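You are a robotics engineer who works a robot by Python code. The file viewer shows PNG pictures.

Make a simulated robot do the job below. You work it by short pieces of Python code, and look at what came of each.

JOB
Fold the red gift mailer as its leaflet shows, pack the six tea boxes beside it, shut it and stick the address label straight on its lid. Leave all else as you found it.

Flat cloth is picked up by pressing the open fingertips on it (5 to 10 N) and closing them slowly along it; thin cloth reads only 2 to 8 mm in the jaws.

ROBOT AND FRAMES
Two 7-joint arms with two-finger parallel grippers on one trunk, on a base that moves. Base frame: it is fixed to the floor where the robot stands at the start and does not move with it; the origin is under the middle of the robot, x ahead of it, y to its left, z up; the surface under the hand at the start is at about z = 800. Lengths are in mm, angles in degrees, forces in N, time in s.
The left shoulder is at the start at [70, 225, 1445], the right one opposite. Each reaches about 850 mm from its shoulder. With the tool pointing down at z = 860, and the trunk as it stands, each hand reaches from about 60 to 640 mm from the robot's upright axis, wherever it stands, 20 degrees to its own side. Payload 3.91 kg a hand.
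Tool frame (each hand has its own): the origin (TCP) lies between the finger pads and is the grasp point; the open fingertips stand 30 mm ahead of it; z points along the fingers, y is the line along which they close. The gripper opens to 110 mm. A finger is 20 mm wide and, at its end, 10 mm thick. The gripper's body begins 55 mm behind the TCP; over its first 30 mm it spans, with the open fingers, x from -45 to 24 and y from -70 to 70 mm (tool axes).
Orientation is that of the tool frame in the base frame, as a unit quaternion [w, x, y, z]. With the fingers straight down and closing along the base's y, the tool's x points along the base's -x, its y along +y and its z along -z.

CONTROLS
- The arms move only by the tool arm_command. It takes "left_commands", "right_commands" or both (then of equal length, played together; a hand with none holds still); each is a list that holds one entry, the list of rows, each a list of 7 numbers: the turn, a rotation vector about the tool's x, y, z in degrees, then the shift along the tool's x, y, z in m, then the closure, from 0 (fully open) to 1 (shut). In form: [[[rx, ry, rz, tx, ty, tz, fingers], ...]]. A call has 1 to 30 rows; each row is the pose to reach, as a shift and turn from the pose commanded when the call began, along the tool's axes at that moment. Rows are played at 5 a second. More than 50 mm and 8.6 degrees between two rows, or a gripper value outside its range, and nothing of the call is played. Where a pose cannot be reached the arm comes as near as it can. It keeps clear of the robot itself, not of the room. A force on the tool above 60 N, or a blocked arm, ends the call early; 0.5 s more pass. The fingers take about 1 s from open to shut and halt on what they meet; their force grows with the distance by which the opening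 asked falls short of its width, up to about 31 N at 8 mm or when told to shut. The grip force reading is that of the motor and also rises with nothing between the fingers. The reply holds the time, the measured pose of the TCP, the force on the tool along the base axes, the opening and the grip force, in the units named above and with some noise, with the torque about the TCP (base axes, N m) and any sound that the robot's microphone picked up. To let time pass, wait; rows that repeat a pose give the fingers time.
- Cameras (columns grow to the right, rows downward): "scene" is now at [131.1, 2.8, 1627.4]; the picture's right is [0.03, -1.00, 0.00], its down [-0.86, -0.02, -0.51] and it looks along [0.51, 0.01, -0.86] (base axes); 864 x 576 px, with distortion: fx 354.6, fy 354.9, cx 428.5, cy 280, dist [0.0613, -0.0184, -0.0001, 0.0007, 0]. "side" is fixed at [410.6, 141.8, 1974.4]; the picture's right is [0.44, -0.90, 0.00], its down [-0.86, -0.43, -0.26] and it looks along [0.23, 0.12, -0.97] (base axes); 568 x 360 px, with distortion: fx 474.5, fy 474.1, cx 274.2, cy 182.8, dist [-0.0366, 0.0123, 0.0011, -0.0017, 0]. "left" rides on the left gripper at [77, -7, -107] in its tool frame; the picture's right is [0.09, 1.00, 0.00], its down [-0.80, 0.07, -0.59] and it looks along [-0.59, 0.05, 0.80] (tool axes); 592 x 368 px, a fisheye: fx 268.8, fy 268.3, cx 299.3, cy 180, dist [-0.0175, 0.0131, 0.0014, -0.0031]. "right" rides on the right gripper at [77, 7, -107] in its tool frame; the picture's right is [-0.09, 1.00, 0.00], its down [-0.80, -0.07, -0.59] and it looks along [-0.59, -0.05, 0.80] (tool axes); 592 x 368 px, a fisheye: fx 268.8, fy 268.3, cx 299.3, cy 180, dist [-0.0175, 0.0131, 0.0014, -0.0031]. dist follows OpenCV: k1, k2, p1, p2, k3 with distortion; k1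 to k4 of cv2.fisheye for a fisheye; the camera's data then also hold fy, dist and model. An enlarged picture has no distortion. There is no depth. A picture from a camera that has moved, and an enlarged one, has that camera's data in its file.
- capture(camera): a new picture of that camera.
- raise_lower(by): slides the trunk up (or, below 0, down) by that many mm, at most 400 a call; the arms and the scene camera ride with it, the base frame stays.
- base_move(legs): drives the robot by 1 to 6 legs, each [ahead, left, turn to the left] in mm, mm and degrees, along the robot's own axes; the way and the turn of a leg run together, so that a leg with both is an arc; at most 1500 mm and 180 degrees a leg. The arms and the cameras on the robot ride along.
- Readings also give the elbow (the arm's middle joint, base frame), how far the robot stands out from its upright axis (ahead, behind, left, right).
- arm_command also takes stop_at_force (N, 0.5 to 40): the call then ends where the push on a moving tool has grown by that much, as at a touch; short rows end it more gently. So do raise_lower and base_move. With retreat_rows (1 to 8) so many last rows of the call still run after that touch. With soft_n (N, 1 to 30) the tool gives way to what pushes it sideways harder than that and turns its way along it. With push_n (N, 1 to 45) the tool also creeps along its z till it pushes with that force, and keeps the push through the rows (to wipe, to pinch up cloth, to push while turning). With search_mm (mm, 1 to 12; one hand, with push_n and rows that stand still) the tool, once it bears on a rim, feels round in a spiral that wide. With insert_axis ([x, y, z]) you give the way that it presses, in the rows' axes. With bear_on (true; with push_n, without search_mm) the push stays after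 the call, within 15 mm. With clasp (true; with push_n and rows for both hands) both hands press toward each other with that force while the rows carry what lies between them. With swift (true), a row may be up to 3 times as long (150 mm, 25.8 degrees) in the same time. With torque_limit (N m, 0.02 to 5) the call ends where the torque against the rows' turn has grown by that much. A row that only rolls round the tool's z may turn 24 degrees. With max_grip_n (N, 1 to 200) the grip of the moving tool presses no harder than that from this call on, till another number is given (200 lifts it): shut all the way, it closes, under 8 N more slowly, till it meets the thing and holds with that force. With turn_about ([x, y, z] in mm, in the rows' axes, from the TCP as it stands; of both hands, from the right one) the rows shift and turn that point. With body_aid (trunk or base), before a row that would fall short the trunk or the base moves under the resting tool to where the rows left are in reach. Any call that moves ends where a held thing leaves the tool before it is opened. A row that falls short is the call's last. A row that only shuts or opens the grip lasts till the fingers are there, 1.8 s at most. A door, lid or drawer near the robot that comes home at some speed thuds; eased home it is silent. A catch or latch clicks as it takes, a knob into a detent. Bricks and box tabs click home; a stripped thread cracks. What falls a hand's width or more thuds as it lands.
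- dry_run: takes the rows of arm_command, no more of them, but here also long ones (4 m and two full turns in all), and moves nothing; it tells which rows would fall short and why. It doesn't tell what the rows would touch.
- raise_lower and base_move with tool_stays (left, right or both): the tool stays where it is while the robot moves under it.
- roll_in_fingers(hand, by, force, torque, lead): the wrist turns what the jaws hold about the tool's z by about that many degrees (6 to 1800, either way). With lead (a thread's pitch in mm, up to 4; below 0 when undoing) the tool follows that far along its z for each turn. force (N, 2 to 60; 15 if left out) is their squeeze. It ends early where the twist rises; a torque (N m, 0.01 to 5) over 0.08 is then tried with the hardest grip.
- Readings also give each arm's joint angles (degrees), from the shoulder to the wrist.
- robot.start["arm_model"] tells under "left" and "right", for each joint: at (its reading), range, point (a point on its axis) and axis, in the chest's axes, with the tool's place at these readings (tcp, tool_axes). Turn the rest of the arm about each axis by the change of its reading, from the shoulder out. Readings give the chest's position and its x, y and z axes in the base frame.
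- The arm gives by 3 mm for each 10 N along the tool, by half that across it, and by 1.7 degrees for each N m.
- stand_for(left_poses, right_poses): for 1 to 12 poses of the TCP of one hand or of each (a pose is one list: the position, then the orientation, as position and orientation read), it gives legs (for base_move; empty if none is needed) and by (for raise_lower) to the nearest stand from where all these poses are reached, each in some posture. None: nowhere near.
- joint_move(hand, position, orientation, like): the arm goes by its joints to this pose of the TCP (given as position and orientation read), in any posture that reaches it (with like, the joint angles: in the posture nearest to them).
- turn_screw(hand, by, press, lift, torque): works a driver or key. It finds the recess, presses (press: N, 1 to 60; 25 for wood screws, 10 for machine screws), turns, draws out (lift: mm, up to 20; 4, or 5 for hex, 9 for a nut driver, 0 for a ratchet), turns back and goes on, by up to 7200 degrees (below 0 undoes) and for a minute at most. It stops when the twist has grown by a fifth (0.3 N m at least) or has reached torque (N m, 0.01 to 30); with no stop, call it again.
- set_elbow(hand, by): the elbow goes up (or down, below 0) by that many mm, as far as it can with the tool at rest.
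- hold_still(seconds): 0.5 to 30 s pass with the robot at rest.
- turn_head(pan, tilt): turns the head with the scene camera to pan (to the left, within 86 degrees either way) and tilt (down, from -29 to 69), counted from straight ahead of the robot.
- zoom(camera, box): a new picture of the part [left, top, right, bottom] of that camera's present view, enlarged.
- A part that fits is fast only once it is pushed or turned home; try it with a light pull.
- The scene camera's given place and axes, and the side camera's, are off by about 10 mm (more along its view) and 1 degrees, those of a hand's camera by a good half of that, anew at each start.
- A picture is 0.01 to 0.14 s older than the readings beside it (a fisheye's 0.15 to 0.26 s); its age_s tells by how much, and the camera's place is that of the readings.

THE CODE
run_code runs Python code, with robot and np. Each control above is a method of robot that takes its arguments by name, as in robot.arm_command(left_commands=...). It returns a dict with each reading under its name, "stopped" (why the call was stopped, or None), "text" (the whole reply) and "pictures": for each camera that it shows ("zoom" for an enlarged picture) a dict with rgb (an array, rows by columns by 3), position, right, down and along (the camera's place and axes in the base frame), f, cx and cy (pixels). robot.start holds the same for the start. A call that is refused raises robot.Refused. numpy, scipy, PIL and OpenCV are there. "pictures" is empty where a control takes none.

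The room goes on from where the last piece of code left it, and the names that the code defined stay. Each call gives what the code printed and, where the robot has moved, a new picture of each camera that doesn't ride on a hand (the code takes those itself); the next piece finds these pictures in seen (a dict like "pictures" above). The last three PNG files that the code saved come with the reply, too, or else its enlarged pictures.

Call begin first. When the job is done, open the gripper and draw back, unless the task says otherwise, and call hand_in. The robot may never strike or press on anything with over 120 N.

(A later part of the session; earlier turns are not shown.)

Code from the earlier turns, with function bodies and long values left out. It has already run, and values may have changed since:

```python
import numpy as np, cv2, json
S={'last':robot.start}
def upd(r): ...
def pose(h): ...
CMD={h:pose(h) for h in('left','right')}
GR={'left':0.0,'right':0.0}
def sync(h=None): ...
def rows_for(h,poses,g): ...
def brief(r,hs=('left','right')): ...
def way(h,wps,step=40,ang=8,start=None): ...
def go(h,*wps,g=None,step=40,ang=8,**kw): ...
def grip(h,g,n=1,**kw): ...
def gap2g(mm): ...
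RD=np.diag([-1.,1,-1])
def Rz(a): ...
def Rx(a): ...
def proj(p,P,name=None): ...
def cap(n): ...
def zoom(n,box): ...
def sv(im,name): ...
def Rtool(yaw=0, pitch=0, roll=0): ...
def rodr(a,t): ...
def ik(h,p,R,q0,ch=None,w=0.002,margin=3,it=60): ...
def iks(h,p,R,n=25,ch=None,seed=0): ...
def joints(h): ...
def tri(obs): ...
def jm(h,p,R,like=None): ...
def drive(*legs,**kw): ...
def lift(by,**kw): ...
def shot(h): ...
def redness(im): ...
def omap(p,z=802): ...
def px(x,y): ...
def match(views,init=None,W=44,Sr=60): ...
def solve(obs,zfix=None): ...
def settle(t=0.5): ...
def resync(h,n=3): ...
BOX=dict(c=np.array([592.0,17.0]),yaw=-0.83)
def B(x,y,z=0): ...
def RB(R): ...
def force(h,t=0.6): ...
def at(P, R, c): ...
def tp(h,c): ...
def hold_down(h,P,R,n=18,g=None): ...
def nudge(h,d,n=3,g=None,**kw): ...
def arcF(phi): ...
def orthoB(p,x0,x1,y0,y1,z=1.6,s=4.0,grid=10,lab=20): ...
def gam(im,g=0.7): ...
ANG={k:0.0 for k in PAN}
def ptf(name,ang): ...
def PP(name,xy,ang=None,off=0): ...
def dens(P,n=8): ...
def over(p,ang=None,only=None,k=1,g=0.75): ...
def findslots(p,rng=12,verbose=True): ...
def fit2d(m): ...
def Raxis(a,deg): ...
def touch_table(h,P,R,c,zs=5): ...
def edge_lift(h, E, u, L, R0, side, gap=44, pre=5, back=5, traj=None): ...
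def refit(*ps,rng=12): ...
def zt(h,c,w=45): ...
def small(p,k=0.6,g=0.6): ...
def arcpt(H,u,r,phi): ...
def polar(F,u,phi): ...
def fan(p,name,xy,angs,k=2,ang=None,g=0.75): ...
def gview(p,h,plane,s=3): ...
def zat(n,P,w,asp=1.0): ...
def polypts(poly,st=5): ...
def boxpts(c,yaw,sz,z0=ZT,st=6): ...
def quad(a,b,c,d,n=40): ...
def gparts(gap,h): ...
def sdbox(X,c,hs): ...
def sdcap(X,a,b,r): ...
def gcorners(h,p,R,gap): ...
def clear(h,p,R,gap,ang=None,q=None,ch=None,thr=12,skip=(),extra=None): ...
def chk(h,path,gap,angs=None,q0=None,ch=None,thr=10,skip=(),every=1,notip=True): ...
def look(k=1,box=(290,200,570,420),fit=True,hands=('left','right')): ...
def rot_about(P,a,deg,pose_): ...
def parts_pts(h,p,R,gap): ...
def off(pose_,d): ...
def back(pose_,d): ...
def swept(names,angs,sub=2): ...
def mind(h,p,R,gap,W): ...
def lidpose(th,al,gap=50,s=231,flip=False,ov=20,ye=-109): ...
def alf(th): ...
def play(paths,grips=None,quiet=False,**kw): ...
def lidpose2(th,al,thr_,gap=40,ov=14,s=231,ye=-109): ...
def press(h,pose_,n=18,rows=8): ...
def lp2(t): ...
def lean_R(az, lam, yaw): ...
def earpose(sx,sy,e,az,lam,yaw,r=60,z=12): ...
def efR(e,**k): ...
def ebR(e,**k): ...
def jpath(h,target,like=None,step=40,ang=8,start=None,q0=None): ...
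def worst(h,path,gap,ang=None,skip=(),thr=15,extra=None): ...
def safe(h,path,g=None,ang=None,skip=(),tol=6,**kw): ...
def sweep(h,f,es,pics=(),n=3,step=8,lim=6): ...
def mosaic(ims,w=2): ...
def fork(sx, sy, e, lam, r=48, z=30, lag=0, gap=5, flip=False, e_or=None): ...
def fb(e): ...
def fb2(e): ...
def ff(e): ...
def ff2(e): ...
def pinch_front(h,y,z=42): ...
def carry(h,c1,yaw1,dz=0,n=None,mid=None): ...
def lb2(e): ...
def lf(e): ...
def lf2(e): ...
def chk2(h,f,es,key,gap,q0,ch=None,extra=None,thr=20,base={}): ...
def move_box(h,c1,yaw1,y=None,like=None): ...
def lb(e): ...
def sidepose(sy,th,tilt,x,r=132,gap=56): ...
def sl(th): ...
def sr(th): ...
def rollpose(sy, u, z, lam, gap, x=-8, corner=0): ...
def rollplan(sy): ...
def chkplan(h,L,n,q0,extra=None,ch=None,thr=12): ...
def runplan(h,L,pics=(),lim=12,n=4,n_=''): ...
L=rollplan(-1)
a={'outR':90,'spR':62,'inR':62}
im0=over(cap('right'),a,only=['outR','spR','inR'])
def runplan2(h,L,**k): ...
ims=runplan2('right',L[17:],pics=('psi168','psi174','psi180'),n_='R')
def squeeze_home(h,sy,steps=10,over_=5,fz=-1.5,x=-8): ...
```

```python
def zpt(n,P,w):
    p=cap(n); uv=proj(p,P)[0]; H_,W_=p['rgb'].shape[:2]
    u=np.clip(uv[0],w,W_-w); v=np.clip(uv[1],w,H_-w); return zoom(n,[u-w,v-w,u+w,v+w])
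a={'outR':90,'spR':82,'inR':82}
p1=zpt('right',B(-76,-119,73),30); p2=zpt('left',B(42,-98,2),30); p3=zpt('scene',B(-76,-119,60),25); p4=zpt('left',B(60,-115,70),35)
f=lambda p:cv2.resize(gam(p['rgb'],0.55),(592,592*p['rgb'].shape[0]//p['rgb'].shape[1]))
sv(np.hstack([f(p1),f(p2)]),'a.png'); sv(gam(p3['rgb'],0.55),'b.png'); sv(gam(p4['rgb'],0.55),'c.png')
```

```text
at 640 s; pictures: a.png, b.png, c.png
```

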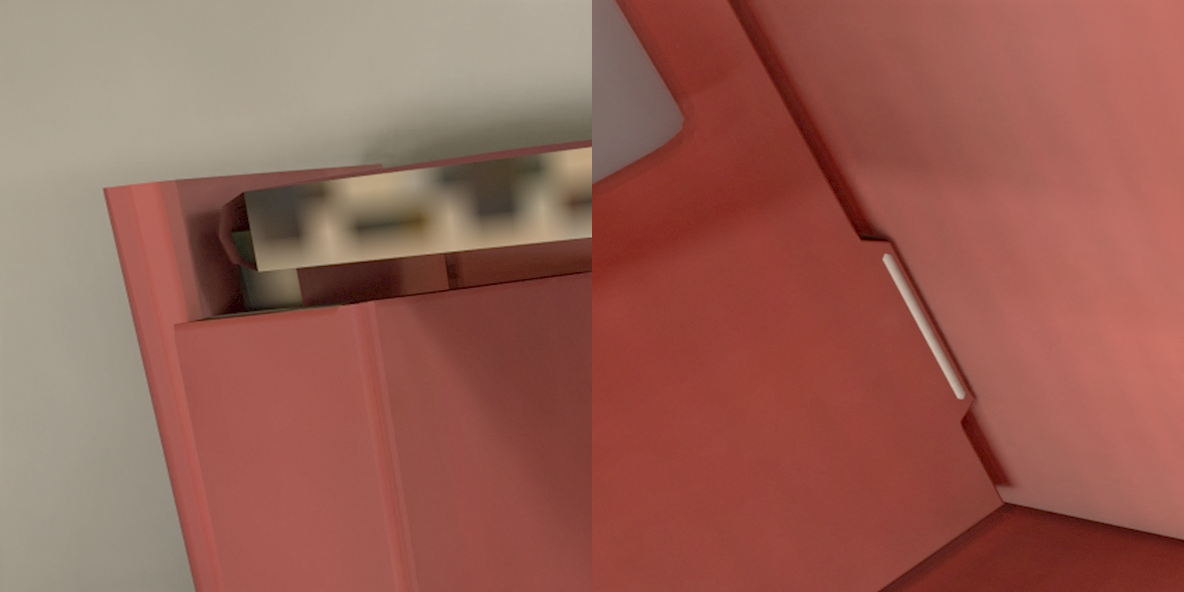

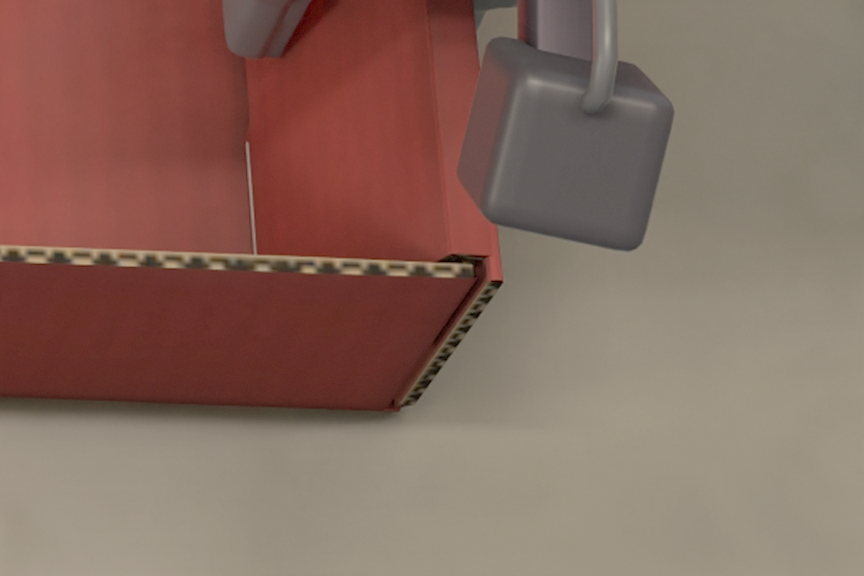

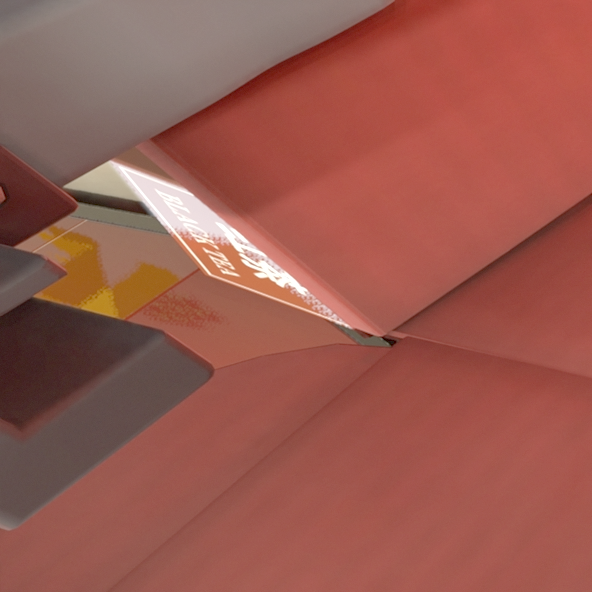

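```python
def squeeze_home(h,sy,steps=8,over_=8,fz=-1.0,x=-8,lams=(0,2,4,5,5,4,3,2)):
    for i in range(steps):
        r=S['last']; gap=r[h+'_finger_gap']; F=np.array(r.get(h+'_mean force',r[h+'_ft_force']))
        p,R=CMD[h]; dz=np.clip((F[2]-fz)*0.2,-1,2.0)
        lam=min(lams[min(i,len(lams)-1)],max(0,(gap-8)))
        R=RB(Rx(-sy*lam)@RD); ztip=(p+CMD[h][1]@[0,0,30])[2]+dz
        tgt=B(x,sy*(123-(gap/2-1.2-1.0)),0); tgt[2]=ztip
        gc=max(5,gap-over_)
        r=play({h:[at(tgt,R,[0,0,30])]*4},{h:gap2g(gc)},quiet=True)
        print(i,lam,r[h+'_mean force'],r[h+'_position'],'gap',r[h+'_finger_gap'],'gf',r[h+'_grip_force'])
        if r[h+'_finger_gap']<11: break
squeeze_home('right',-1,6)
sv(np.vstack([over(cap('right'),{'outR':90,'spR':90,'inR':90},only=['outR','spR','inR'],k=1.5),cv2.resize(gam(cap('left')['rgb']),None,fx=1.5,fy=1.5)]),'b.png')
```

```text
0 0 [0.33, -1.9, 0.05] [515.2, -169.5, 851.2] gap 18.7 gf 21.0
1 2 [-0.14, -2.6, 0.98] [515.7, -172.4, 852.1] gap 14.8 gf 17.1
2 4 [-0.51, -0.6, 0.66] [516.2, -174.6, 852.4] gap 11.8 gf 17.2
3 3.8000000000000007 [-0.48, 2.64, 0.33] [516.3, -174.6, 852.4] gap 11.5 gf 31.2
4 3.5 [-0.03, 2.75, -0.17] [516.3, -174.5, 852.4] gap 11.1 gf 31.1
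5 3.0999999999999996 [0.31, 3.15, -2.68] [516.3, -174.5, 852.4] gap 10.8 gf 31.1
at 646 s; pictures: scene, side, b.png
```

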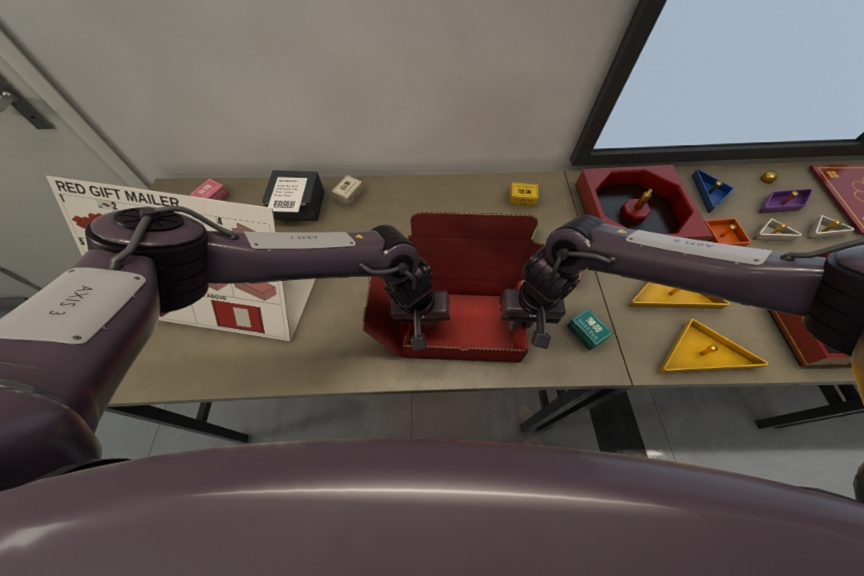

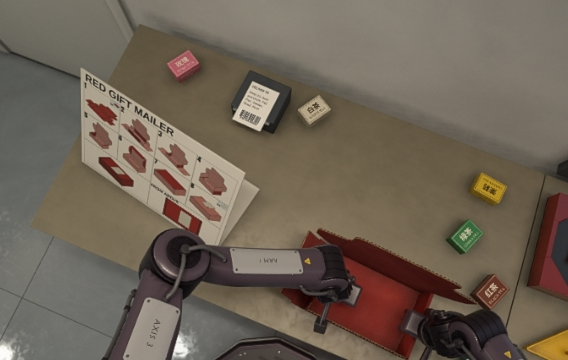

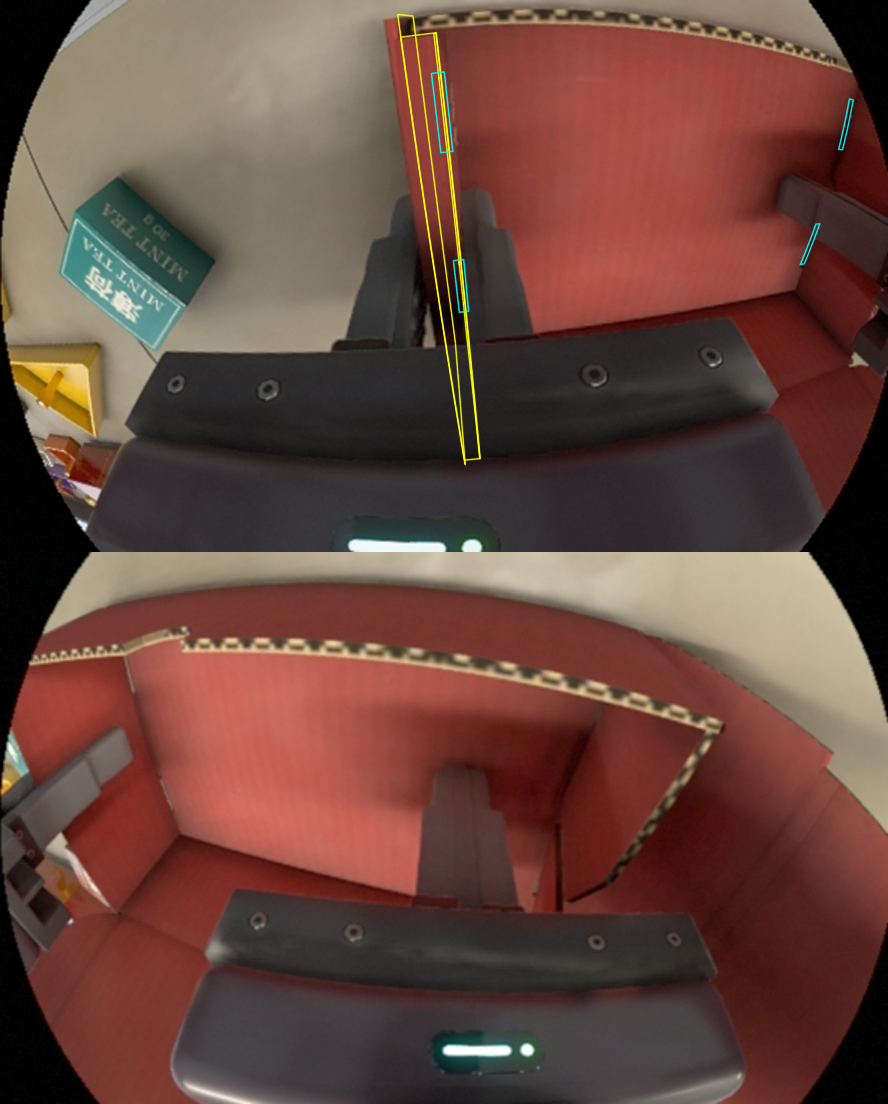

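```python
squeeze_home('right',-1,1,lams=(1.5,)); squeeze_home('right',-1,1,lams=(0,)); squeeze_home('right',-1,1,lams=(0,))
print(S['last']['text'][-200:])
p1=zpt('right',B(-50,-117,20),40); p2=zpt('left',B(42,-112,2),30)
sv(np.hstack([f(p1),f(p2)]),'a.png')
```

```text
0 1.5 [-0.06, 1.91, -2.53] [516.3, -174.4, 852.6] gap 9.7 gf 18.8
0 0 [-0.93, 1.23, -0.24] [516.3, -174.3, 852.6] gap 9.6 gf 18.5
0 0 [-0.85, 1.87, 0.06] [516.3, -174.4, 852.6] gap 9.6 gf 18.3
.2, -0.1]
stands out: [513.0, 265.0, 377.0, 463.0]
chest position: [82.0, -0.1, 1365.3]
chest axes: [[1.0, -0.0002, -0.0014], [0.0002, 1.0, -0.0001], [0.0014, 0.0001, 1.0]]
head pan, tilt: [1.5, 58.9]
at 649 s; pictures: scene, side, a.png
```

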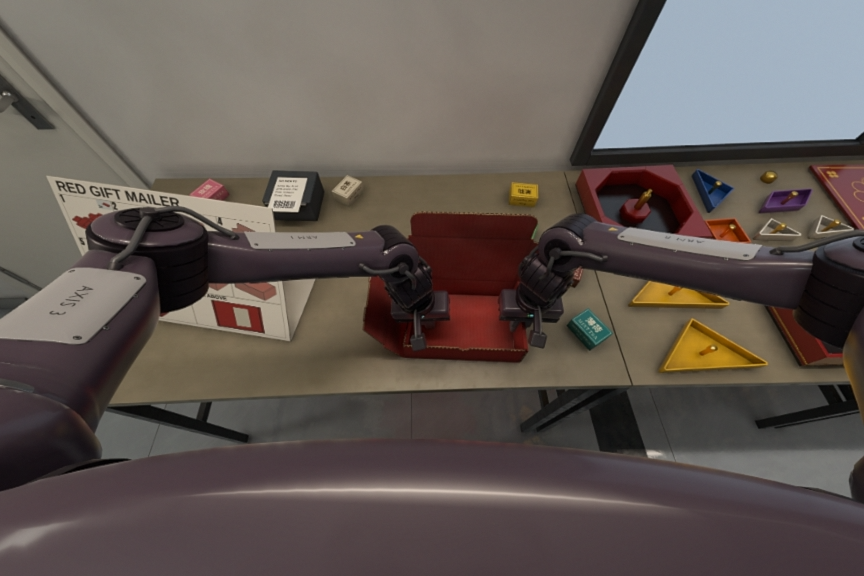

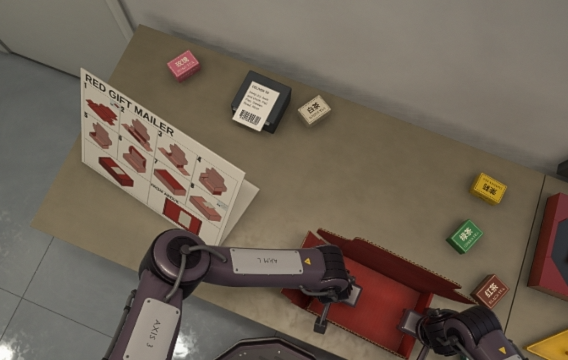

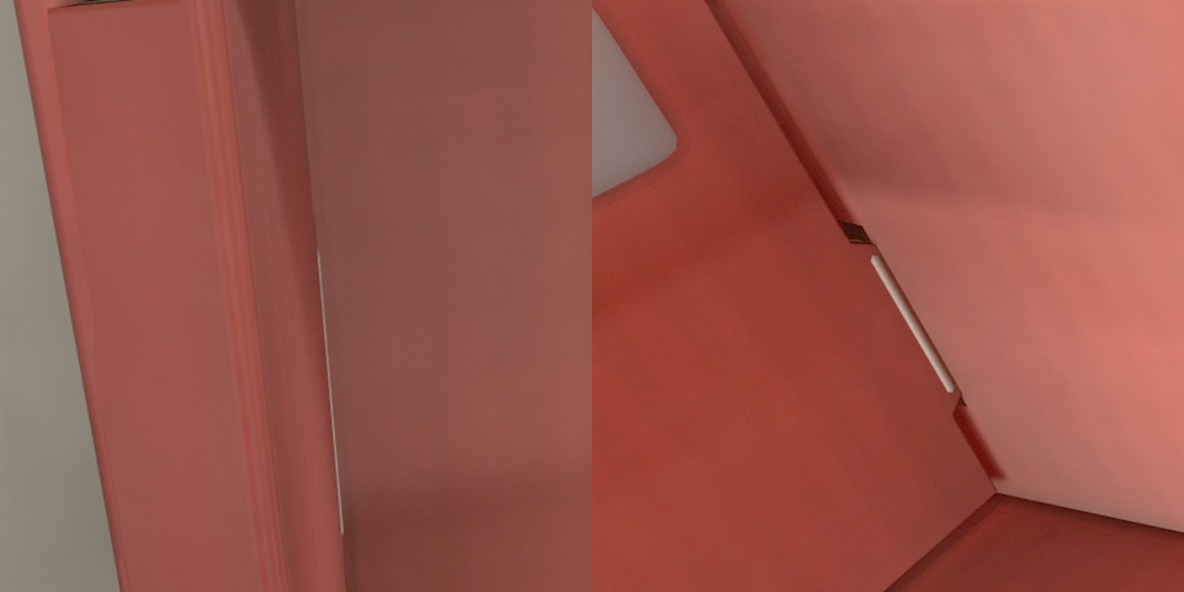

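```python
def leanstep(h,sy,lam,gc,du=0,dz=0,n=4):
    p,R=CMD[h]; top=p+R@[0,0,-22]
    r=play({h:[at(top+Rz(BOX['yaw'])@[0,-sy*du,dz],RB(Rx(-sy*lam)@RD),[0,0,-22])]*n},{h:gap2g(gc)},quiet=True)
    print(lam,gc,r[h+'_mean force'],r[h+'_position'],'gap',r[h+'_finger_gap'],'gf',r[h+'_grip_force'])
leanstep('right',-1,-1.5,3,du=0.5); leanstep('right',-1,-3,3,dz=-0.5)
p2=zpt('left',B(42,-112,2),30)
leanstep('right',-1,-3,8.5)
p3=zpt('left',B(42,-112,2),30)
sv(np.hstack([f(p2),f(p3)]),'a.png')
```

```text
-1.5 3 [-0.3, 1.8, 0.35] [516.4, -174.4, 852.6] gap 8.6 gf 19.1
-3 3 [-0.5, 1.47, -0.56] [516.6, -174.5, 852.6] gap 9.6 gf 20.5
-3 8.5 [-0.54, 2.93, -0.55] [516.6, -175.2, 851.9] gap 10.6 gf 6.9
at 652 s; pictures: scene, side, a.png
```

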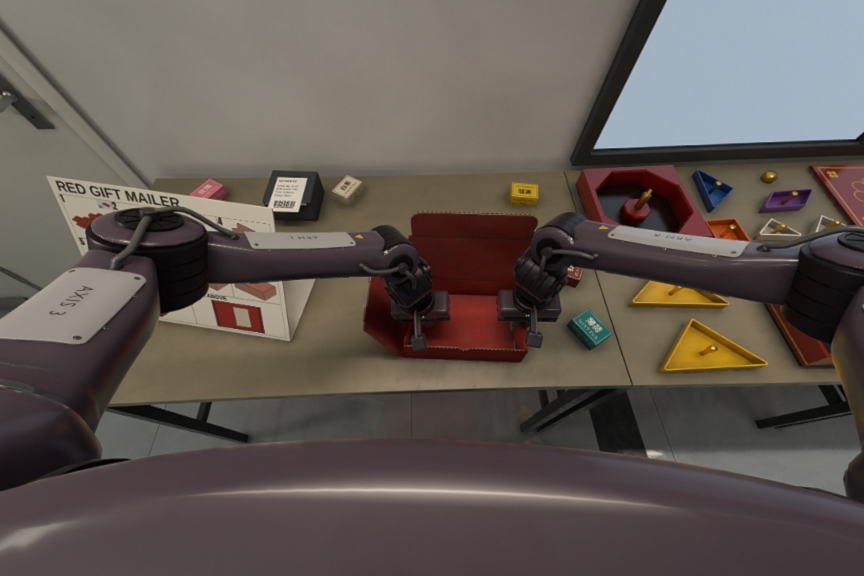

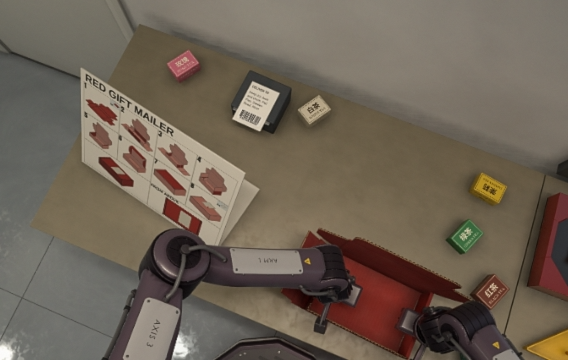

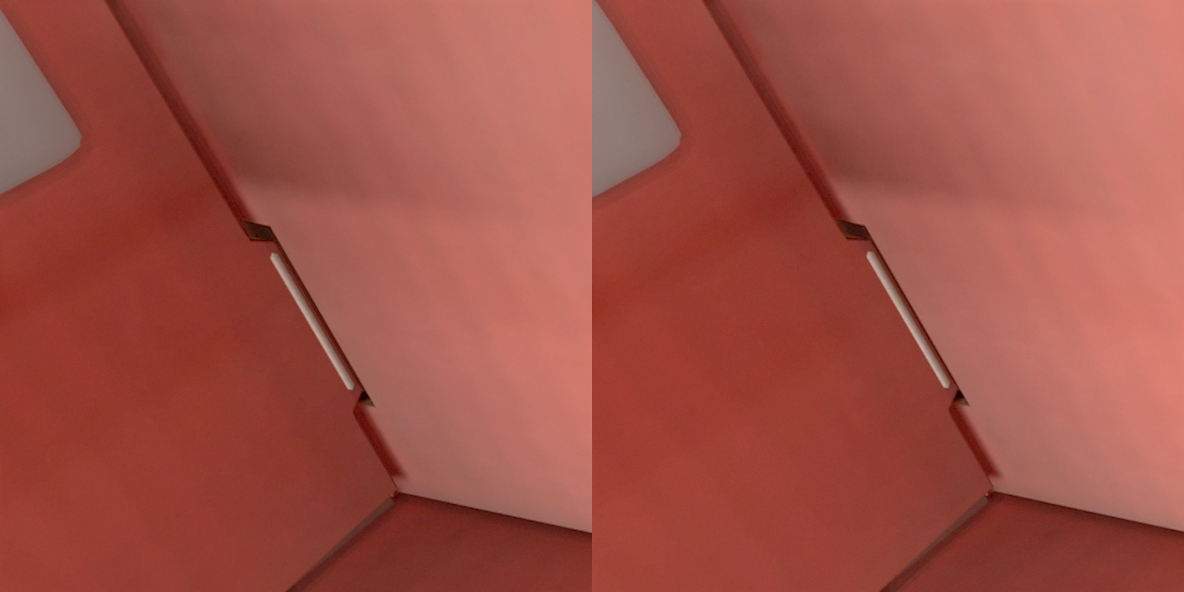

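```python
leanstep('right',-1,-1.5,4,du=0.5)
ims=[]
for i in range(6):
    leanstep('right',-1,-1.5,4,dz=-2.0,n=3)
    if i in(2,5): ims.append(f(zpt('left',B(42,-112,2),30)))
    if S['last']['right_mean force'][2]>32: break
print(S['last']['text'][-200:])
if len(ims)<2: ims.append(f(zpt('left',B(42,-112,2),30)))
sv(np.hstack(ims),'a.png')
```

```text
-1.5 4 [2.18, -0.06, -0.07] [516.5, -175.3, 851.8] gap 9.2 gf 18.4
-1.5 4 [0.32, -1.9, 5.23] [516.4, -175.3, 851.8] gap 9.2 gf 18.9
-1.5 4 [-0.84, -2.43, 10.97] [516.5, -175.3, 851.8] gap 9.2 gf 19.1
-1.5 4 [-1.97, -2.86, 16.05] [516.5, -175.3, 851.8] gap 9.2 gf 18.3
-1.5 4 [-2.87, -3.8, 20.32] [516.5, -175.1, 851.3] gap 9.3 gf 19.8
   >> heard: click, click
-1.5 4 [-4.19, -4.63, 23.27] [516.5, -175.0, 851.0] gap 9.3 gf 18.7
  off right [-0.4 -0.6 12.1] 0.9
-1.5 4 [-4.29, -5.25, 26.58] [516.3, -175.1, 852.3] gap 9.0 gf 18.9
.2, -0.1]
stands out: [513.0, 265.0, 376.0, 457.0]
chest position: [78.6, -0.2, 1365.5]
chest axes: [[1.0, -0.0003, 0.0013], [0.0003, 1.0, 0.0003], [-0.0013, -0.0003, 1.0]]
head pan, tilt: [1.5, 58.9]
at 658 s; pictures: scene, side, a.png
```

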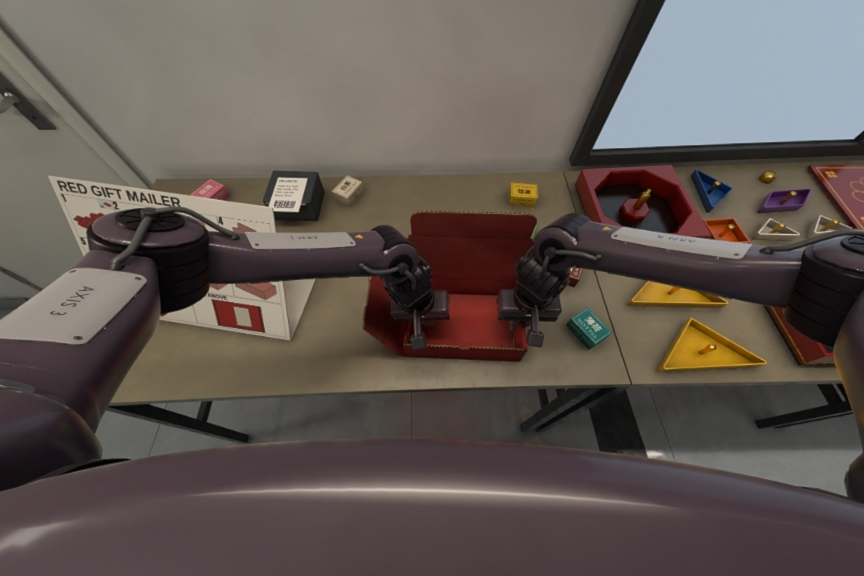

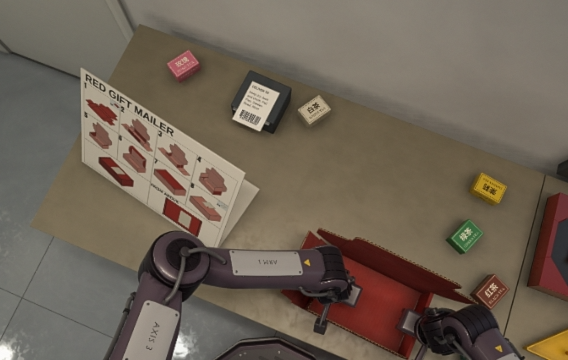

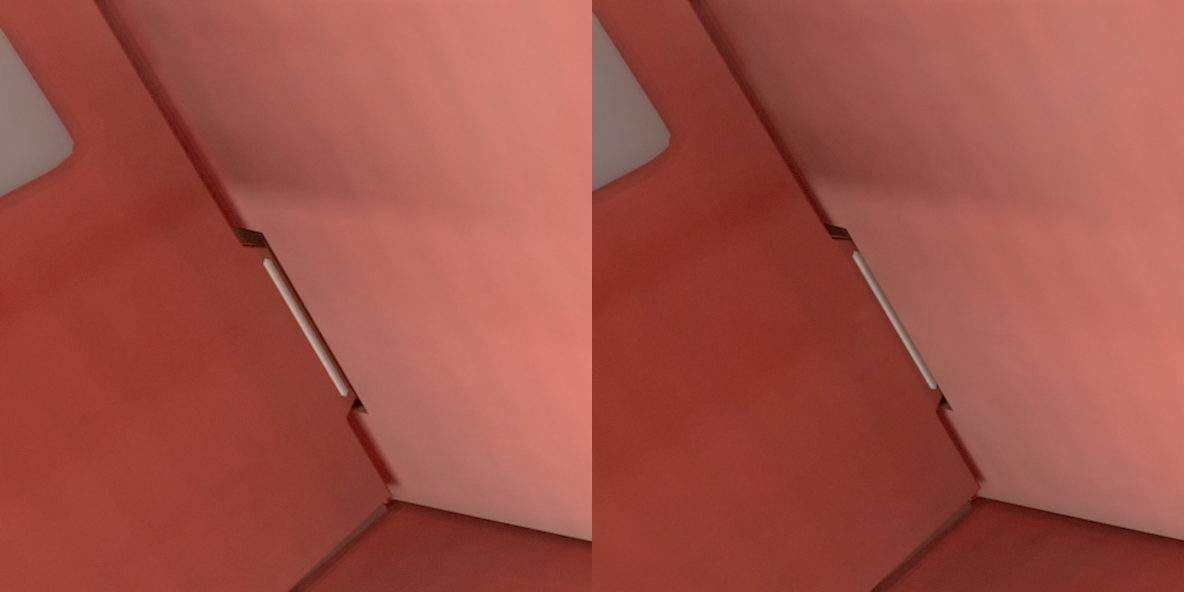

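```python
print(nudge('right',[0,0,7])); print(nudge('right',[0,0,3])); sync('right')
grip('right',gap2g(13),4); im1=f(zpt('left',B(42,-112,2),30))
grip('right',gap2g(30),4); im2=f(zpt('left',B(42,-112,2),30))
resync('right',1)
ANG.update(outR=90,spR=90,inR=90,efR=90,ebR=90)
go('right',off(CMD['right'],[0,0,75]),step=15)
sv(np.hstack([im1,im2]),'a.png'); sv(over(cap('right'),k=1.5),'b.png')
```

```text
[-1.  -2.3  9.6]
[ 1.3 -1.   1.9]
t=660.4 | R p=[516.8, -174.9, 848.6] F=[0.3, 0.1, 0.0] gap=13.0 gf=0.0
t=661.8 | R p=[517.0, -175.2, 848.6] F=[0.1, 0.6, -0.3] gap=30.0 gf=0.1
t=663.8 | R p=[516.4, -175.2, 925.7] F=[0.2, -0.7, 0.1] gap=30.0 gf=0.0
at 664 s; pictures: scene, side, a.png, b.png
```

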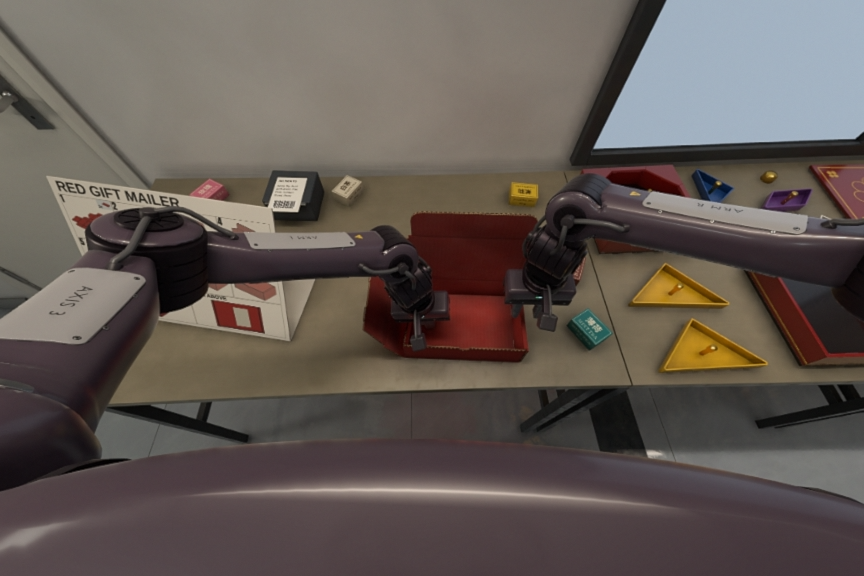

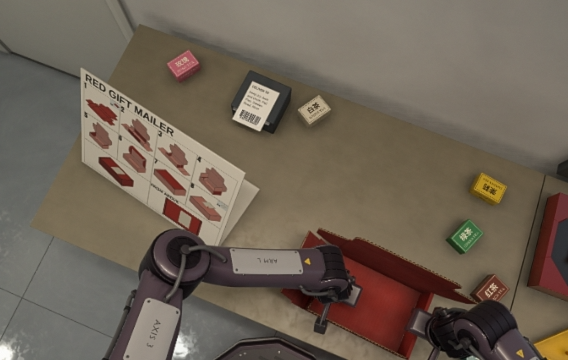

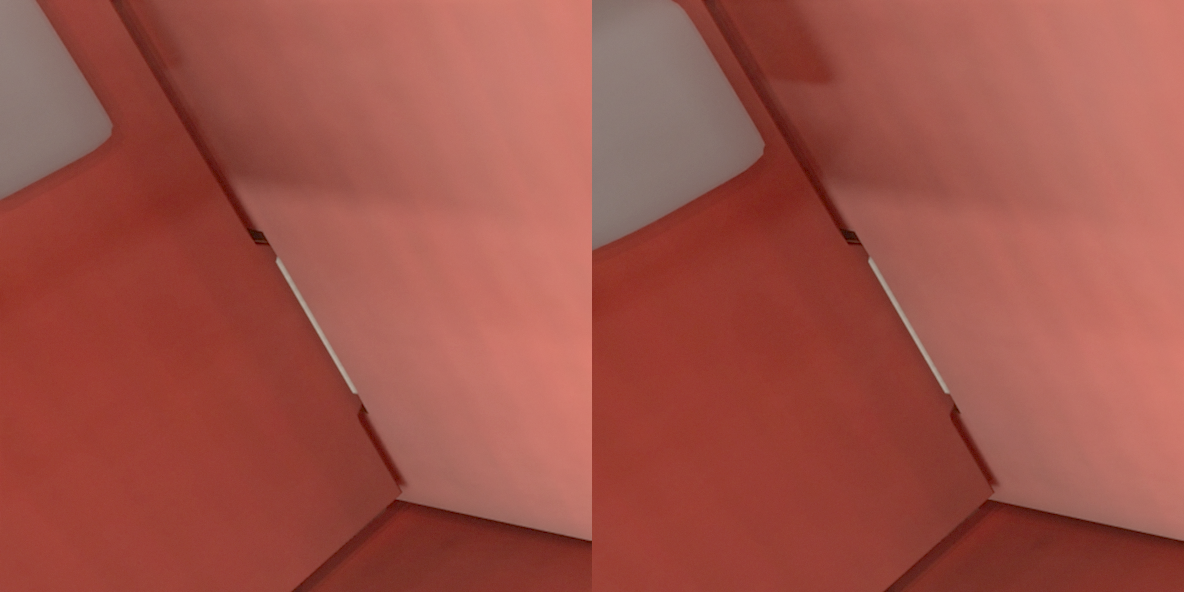

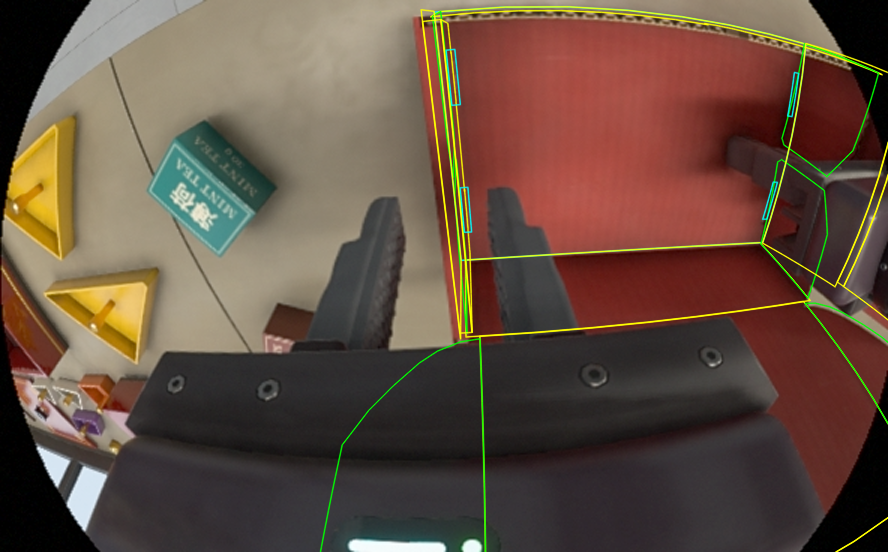

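```python
import types
def _play(paths,grips=None,quiet=False,**kw):
    grips=grips or {}
    n=max(len(v) for v in paths.values())
    paths={h:list(v)+[v[-1]]*(n-len(v)) for h,v in paths.items()}
    gs={}
    for h in paths:
        g=grips.get(h,GR[h])
        gs[h]=list(g)+[g[-1]]*(n-len(g)) if isinstance(g,(list,tuple,np.ndarray)) else [g]*n
    for i in range(0,n,30):
        a={h+'_commands':[rows_for(h,paths[h][i:i+30],gs[h][i:i+30])] for h in paths}
        r=upd(robot.arm_command(**a,**kw)); short='out of reach' in r['text']
        for h in paths:
            CMD[h]=paths[h][i:i+30][-1]; GR[h]=gs[h][i:i+30][-1]
            if r['stopped'] or short or 'push_n' in kw or 'soft_n' in kw: sync(h)
        if r['stopped'] or short: break
    if not quiet or r['stopped']: brief(r,tuple(paths))
    if short and not kw.get('okshort'):
        print([l for l in r['text'].split('\n') if 'out of reach' in l]); raise Exception('fell short')
    return r
sync('left'); go('left',off(CMD['left'],[0,0,70]),off(CMD['left'],[-10,0,175]),quiet=True); resync('left',1)
BOX['c']=np.array([526,-55.0])
LL=rollplan(1)
safe('left',jpath('left',off(LL[0][1],[-25,10,70]),[60,60,-100,95,-45,5,115]),g=gap2g(56))
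PRh=at(B(-8,-60,1.6),RB(Rx(2)@Rtool(0,4)),[10,0,30])
safe('right',way('right',[off(PRh,[0,0,100])]),g=1.0,quiet=True)
safe('right',way('right',[off(PRh,[0,0,25])],step=20)); resync('right',1)
press('right',PRh,26)
RH={'rh':parts_pts('right',*pose('right'),0)}
chkplan('left',LL,'L',joints('left'),RH,thr=30)
look(box=(300,150,640,430),fit=False);
```

```text
t=667.9 | L p=[494.0, 204.8, 976.8] F=[0.4, -0.1, 0.2] gap=55.6 gf=0.1
t=670.6 | R p=[525.8, -115.0, 856.8] F=[-0.4, -0.4, -0.2] gap=0.2 gf=22.8
t=674.3 | R p=[526.3, -115.9, 833.4] F=[-2.3, -2.9, 23.4] gap=0.2 gf=22.6
th52 [519. 194. 907.] gap56 e0 [ 64.  56. -97.  92. -46.   8. 122.] [(20.6, 'fing-', 'inL'), (22.4, 'tip-', 'inL'), (28.1, 'body', 'leaflet')]
th62 [519. 175. 919.] gap56 e0 [ 65.  55. -96.  94. -47.   7. 125.] [(1.1, 'tip-', 'inL'), (4.0, 'fing-', 'inL')]
th72 [519. 155. 927.] gap56 e0 [ 65.  53. -96.  96. -48.   5. 128.] [(0.3, 'tip-', 'inL'), (6.7, 'fing-', 'inL')]
th82 [518. 134. 932.] gap56 e0 [ 66.  51. -95.  97. -49.   3. 130.] [(-0.1, 'tip-', 'inL'), (10.3, 'fing-', 'inL')]
th90 [518. 117. 933.] gap56 e0 [ 66.  49. -95.  97. -49.   2. 132.] [(-0.4, 'tip-', 'inL'), (13.6, 'fing-', 'inL')]
psi15 [518. 101. 934.] gap56 e0 [ 65.  47. -95.  96. -49.   1. 134.] [(-0.1, 'tip-', 'inL'), (15.4, 'fing-', 'inL')]
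psi30 [518.  88. 930.] gap56 e0 [ 66.  44. -95.  96. -50.  -2. 136.] [(-0.5, 'tip-', 'inL'), (20.4, 'fing-', 'inL')]
psi45 [518.  77. 924.] gap56 e0 [ 66.  41. -96.  94. -51.  -4. 137.] [(-1.1, 'tip-', 'inL'), (24.3, 'fing-', 'inL'), (25.1, 'tip+', 'spL'), (25.2, 'tip+', 'outL'), (25.4, 'tip+', 'inL')]
psi60 [518.  68. 915.] gap56 e0 [ 66.  38. -96.  93. -52.  -6. 138.] [(-1.8, 'tip-', 'inL'), (15.0, 'tip+', 'outL'), (15.0, 'tip+', 'spL'), (18.1, 'tip+', 'inL'), (26.9, 'fing-', 'inL')]
psi75 [518.  62. 904.] gap56 e0 [ 66.  35. -97.  91. -52.  -7. 139.] [(-2.6, 'tip-', 'inL'), (10.1, 'tip+', 'outL'), (11.8, 'tip+', 'spL'), (17.3, 'tip+', 'inL'), (19.3, 'tip+', 'efL')]
psi90 [518.  54. 896.] gap61 e0 [ 65.  33. -98.  89. -52.  -8. 139.] [(1.8, 'tip-', 'inL'), (5.2, 'tip+', 'outL'), (10.0, 'tip+', 'spL'), (13.8, 'tip+', 'efL'), (15.9, 'tip+', 'inL')]
psi102 [518.  53. 887.] gap57 e0 [ 64.  32. -98.  87. -51.  -8. 138.] [(2.0, 'tip+', 'outL'), (2.1, 'tip-', 'inL'), (9.5, 'tip+', 'spL'), (10.1, 'tip+', 'efL'), (12.0, 'fing+', 'outL')]
psi114 [518.  53. 878.] gap54 e0 [ 64.  31. -99.  86. -51.  -9. 139.] [(1.3, 'tip+', 'outL'), (1.9, 'tip-', 'inL'), (10.1, 'tip+', 'efL'), (10.6, 'fing+', 'outL'), (11.2, 'fing+', 'spL')]
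psi126 [518.  52. 870.] gap50 e0 [  64.   27. -100.   83.  -54.  -11.  140.] [(0.8, 'tip-', 'inL'), (1.5, 'tip+', 'outL'), (8.8, 'fing+', 'outL'), (10.3, 'tip+', 'efL'), (10.5, 'fing+', 'spL')]
psi138 [518.  52. 862.] gap45 e0 [  65.   24. -101.   80.  -57.  -14.  143.] [(1.5, 'tip+', 'outL'), (2.1, 'tip-', 'inL'), (6.2, 'fing+', 'outL'), (8.1, 'fing+', 'spL'), (10.2, 'tip+', 'efL')]
psi150 [518.  53. 855.] gap37 e0 [  65.   19. -103.   77.  -61.  -16.  145.] [(1.2, 'tip-', 'inL'), (1.4, 'tip+', 'outL'), (3.5, 'fing+', 'outL'), (4.7, 'fing+', 'spL'), (10.1, 'tip+', 'efL')]
psi160 [518.  55. 850.] gap28 e0 [  65.   16. -104.   74.  -64.  -17.  147.] [(1.2, 'fing+', 'outL'), (1.2, 'fing+', 'spL'), (1.2, 'tip+', 'outL'), (1.4, 'tip-', 'inL'), (7.6, 'fing+', 'inL')]
psi168 [518.  59. 847.] gap21 e0 [  65.   17. -104.   74.  -63.  -17.  146.] [(1.2, 'fing+', 'outL'), (1.2, 'fing+', 'spL'), (1.2, 'tip+', 'outL'), (1.2, 'tip-', 'inL'), (7.4, 'fing-', 'inL')]
psi174 [518.  62. 846.] gap15 e0 [  65.   17. -104.   74.  -63.  -17.  146.] [(1.0, 'tip-', 'inL'), (1.2, 'fing+', 'outL'), (1.2, 'fing+', 'spL'), (1.2, 'tip+', 'outL'), (3.0, 'fing-', 'ebL')]
psi180 [518.  65. 845.] gap8 e0 [  65.   18. -104.   75.  -63.  -17.  146.] [(-2.7, 'fing-', 'efL'), (-2.7, 'tip-', 'efL'), (0.8, 'fing-', 'inL'), (0.8, 'fing-', 'spL'), (0.8, 'tip-', 'inL')]
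at 674 s; pictures: scene, side, a.png, b.png
```

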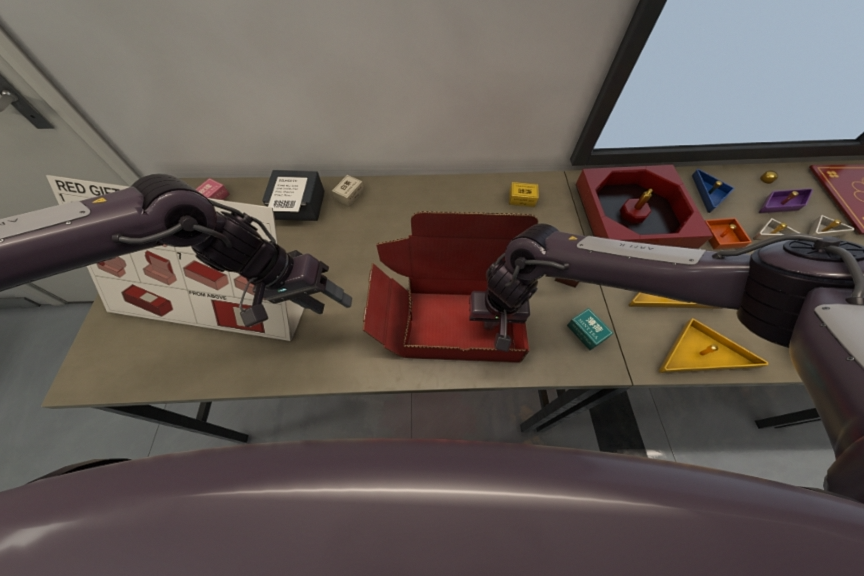

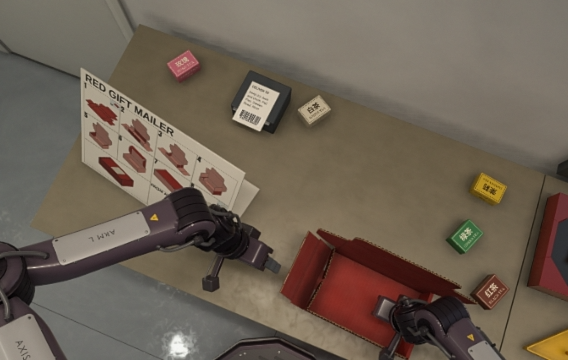

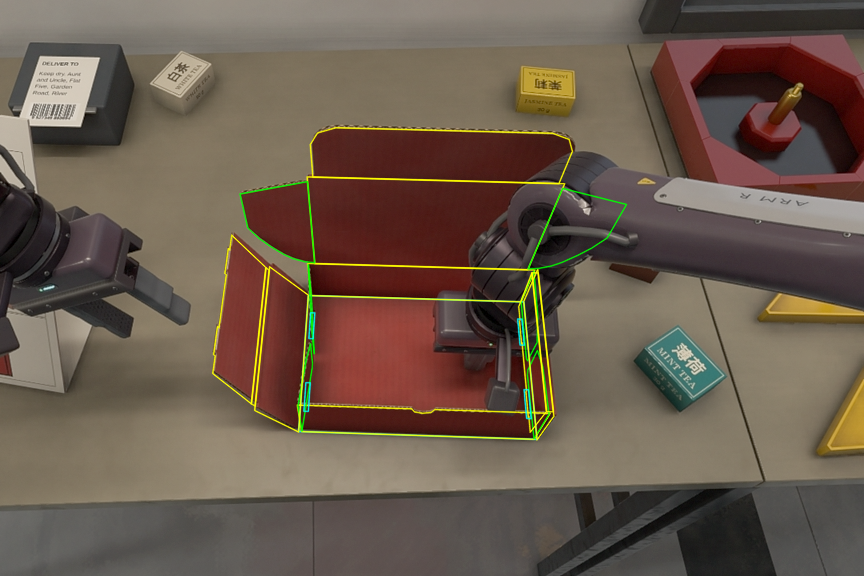

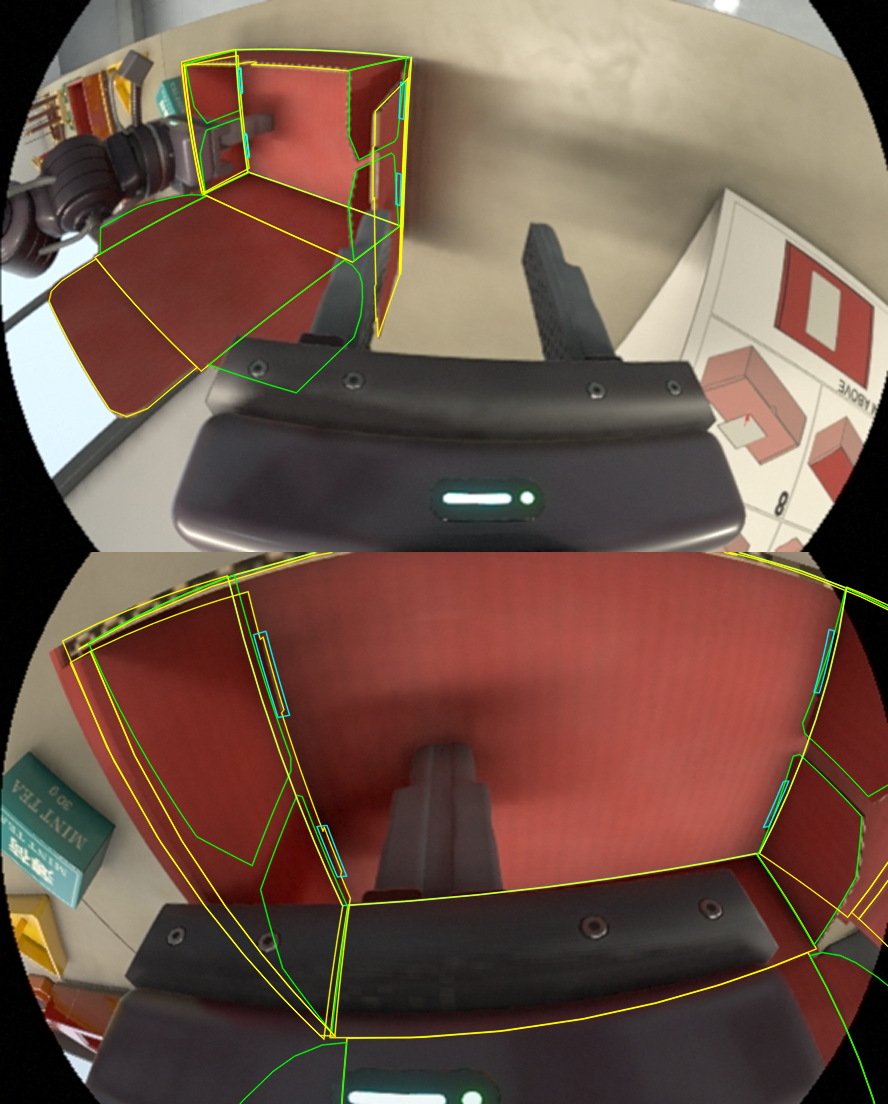

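```python
resync('left',2)
go('left',off(LL[0][1],[-5,8,30]),LL[0][1],step=15,quiet=True)
ims=runplan2('left',LL[1:17],pics=('psi45','psi90','psi126','psi160'),n_='L')
sv(mosaic(ims),'b.png')
```

```text
th62 [ 0.1 -0.1 -0. ] [520.6, 174.1, 918.3] gap 55.6/56.0 gf 0.2 other [-2.2, -4.3, 26.4]
th72 [ 0.1  0.4 -0.3] [520.6, 154.9, 927.3] gap 55.4/56.0 gf 0.0 other [-2.4, -3.7, 26.9]
th82 [-0.3  0.7 -0.2] [520.0, 134.2, 933.7] gap 55.4/56.0 gf 0.0 other [-2.6, -5.2, 26.3]
th90 [-0.3  0.7 -0.1] [519.9, 115.5, 934.3] gap 55.4/56.0 gf 0.0 other [-1.8, -3.9, 26.9]
psi15 [-0.4  1.6 -0.6] [520.5, 101.6, 934.1] gap 55.1/56.0 gf 0.0 other [-2.2, -3.5, 27.0]
psi30 [ 0.1  2.8 -0.1] [520.6, 88.6, 931.0] gap 55.1/56.0 gf 0.0 other [-2.0, -5.0, 26.2]
psi45 [-0.   2.9  0.3] [520.8, 76.5, 924.1] gap 55.1/56.0 gf 0.0 other [-1.8, -3.3, 26.4]
psi60 [0.6 3.  0.9] [519.9, 67.9, 916.7] gap 55.1/56.0 gf 0.1 other [-1.7, -3.6, 26.8]
psi75 [1.5 1.3 2.3] [520.5, 60.9, 904.8] gap 55.3/56.0 gf 0.1 other [-2.2, -2.8, 26.4]
psi90 [0.  1.4 1.8] [519.8, 53.9, 898.1] gap 61.2/61.3 gf 0.1 other [-2.0, -3.3, 25.3]
psi102 [0.1 0.7 2.4] [519.9, 53.5, 888.6] gap 57.9/56.8 gf 1.9 other [-3.1, -2.8, 26.4]
psi114 [-0.1  2.3  3.5] [520.5, 52.9, 878.8] gap 54.4/54.4 gf 0.9 other [-2.7, -2.4, 25.2]
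psi126 [-0.1  2.7  4.6] [519.3, 53.9, 872.4] gap 50.6/50.2 gf 2.0 other [-2.3, -2.3, 26.3]
psi138 [-0.3  3.3  4.8] [520.4, 52.3, 864.1] gap 45.4/44.5 gf 2.2 other [-1.4, -2.6, 26.3]
psi150 [-0.3  2.9  4.8] [519.7, 53.3, 856.7] gap 35.0/36.8 gf 3.4 other [-2.8, -2.6, 25.7]
t=703.8 | L p=[519.9, 56.4, 853.1] F=[1.1, 2.5, 0.0] gap=28.1 gf=2.6 STOP:stopped in row 4 (left hand): the held thing left the tool; the commanded pose is now the measured one
psi160 [0.5 5.4 7.4] [519.9, 56.4, 853.1] gap 28.1/28.2 gf 2.6 other [-2.4, -1.9, 26.3]
force limit
psi160 [1.2 3.7 3.8] [517.6, 55.9, 851.4] gap 29.1/28.2 gf 3.3 other [-3.2, -1.5, 26.0]
at 705 s; pictures: scene, side, b.png
```

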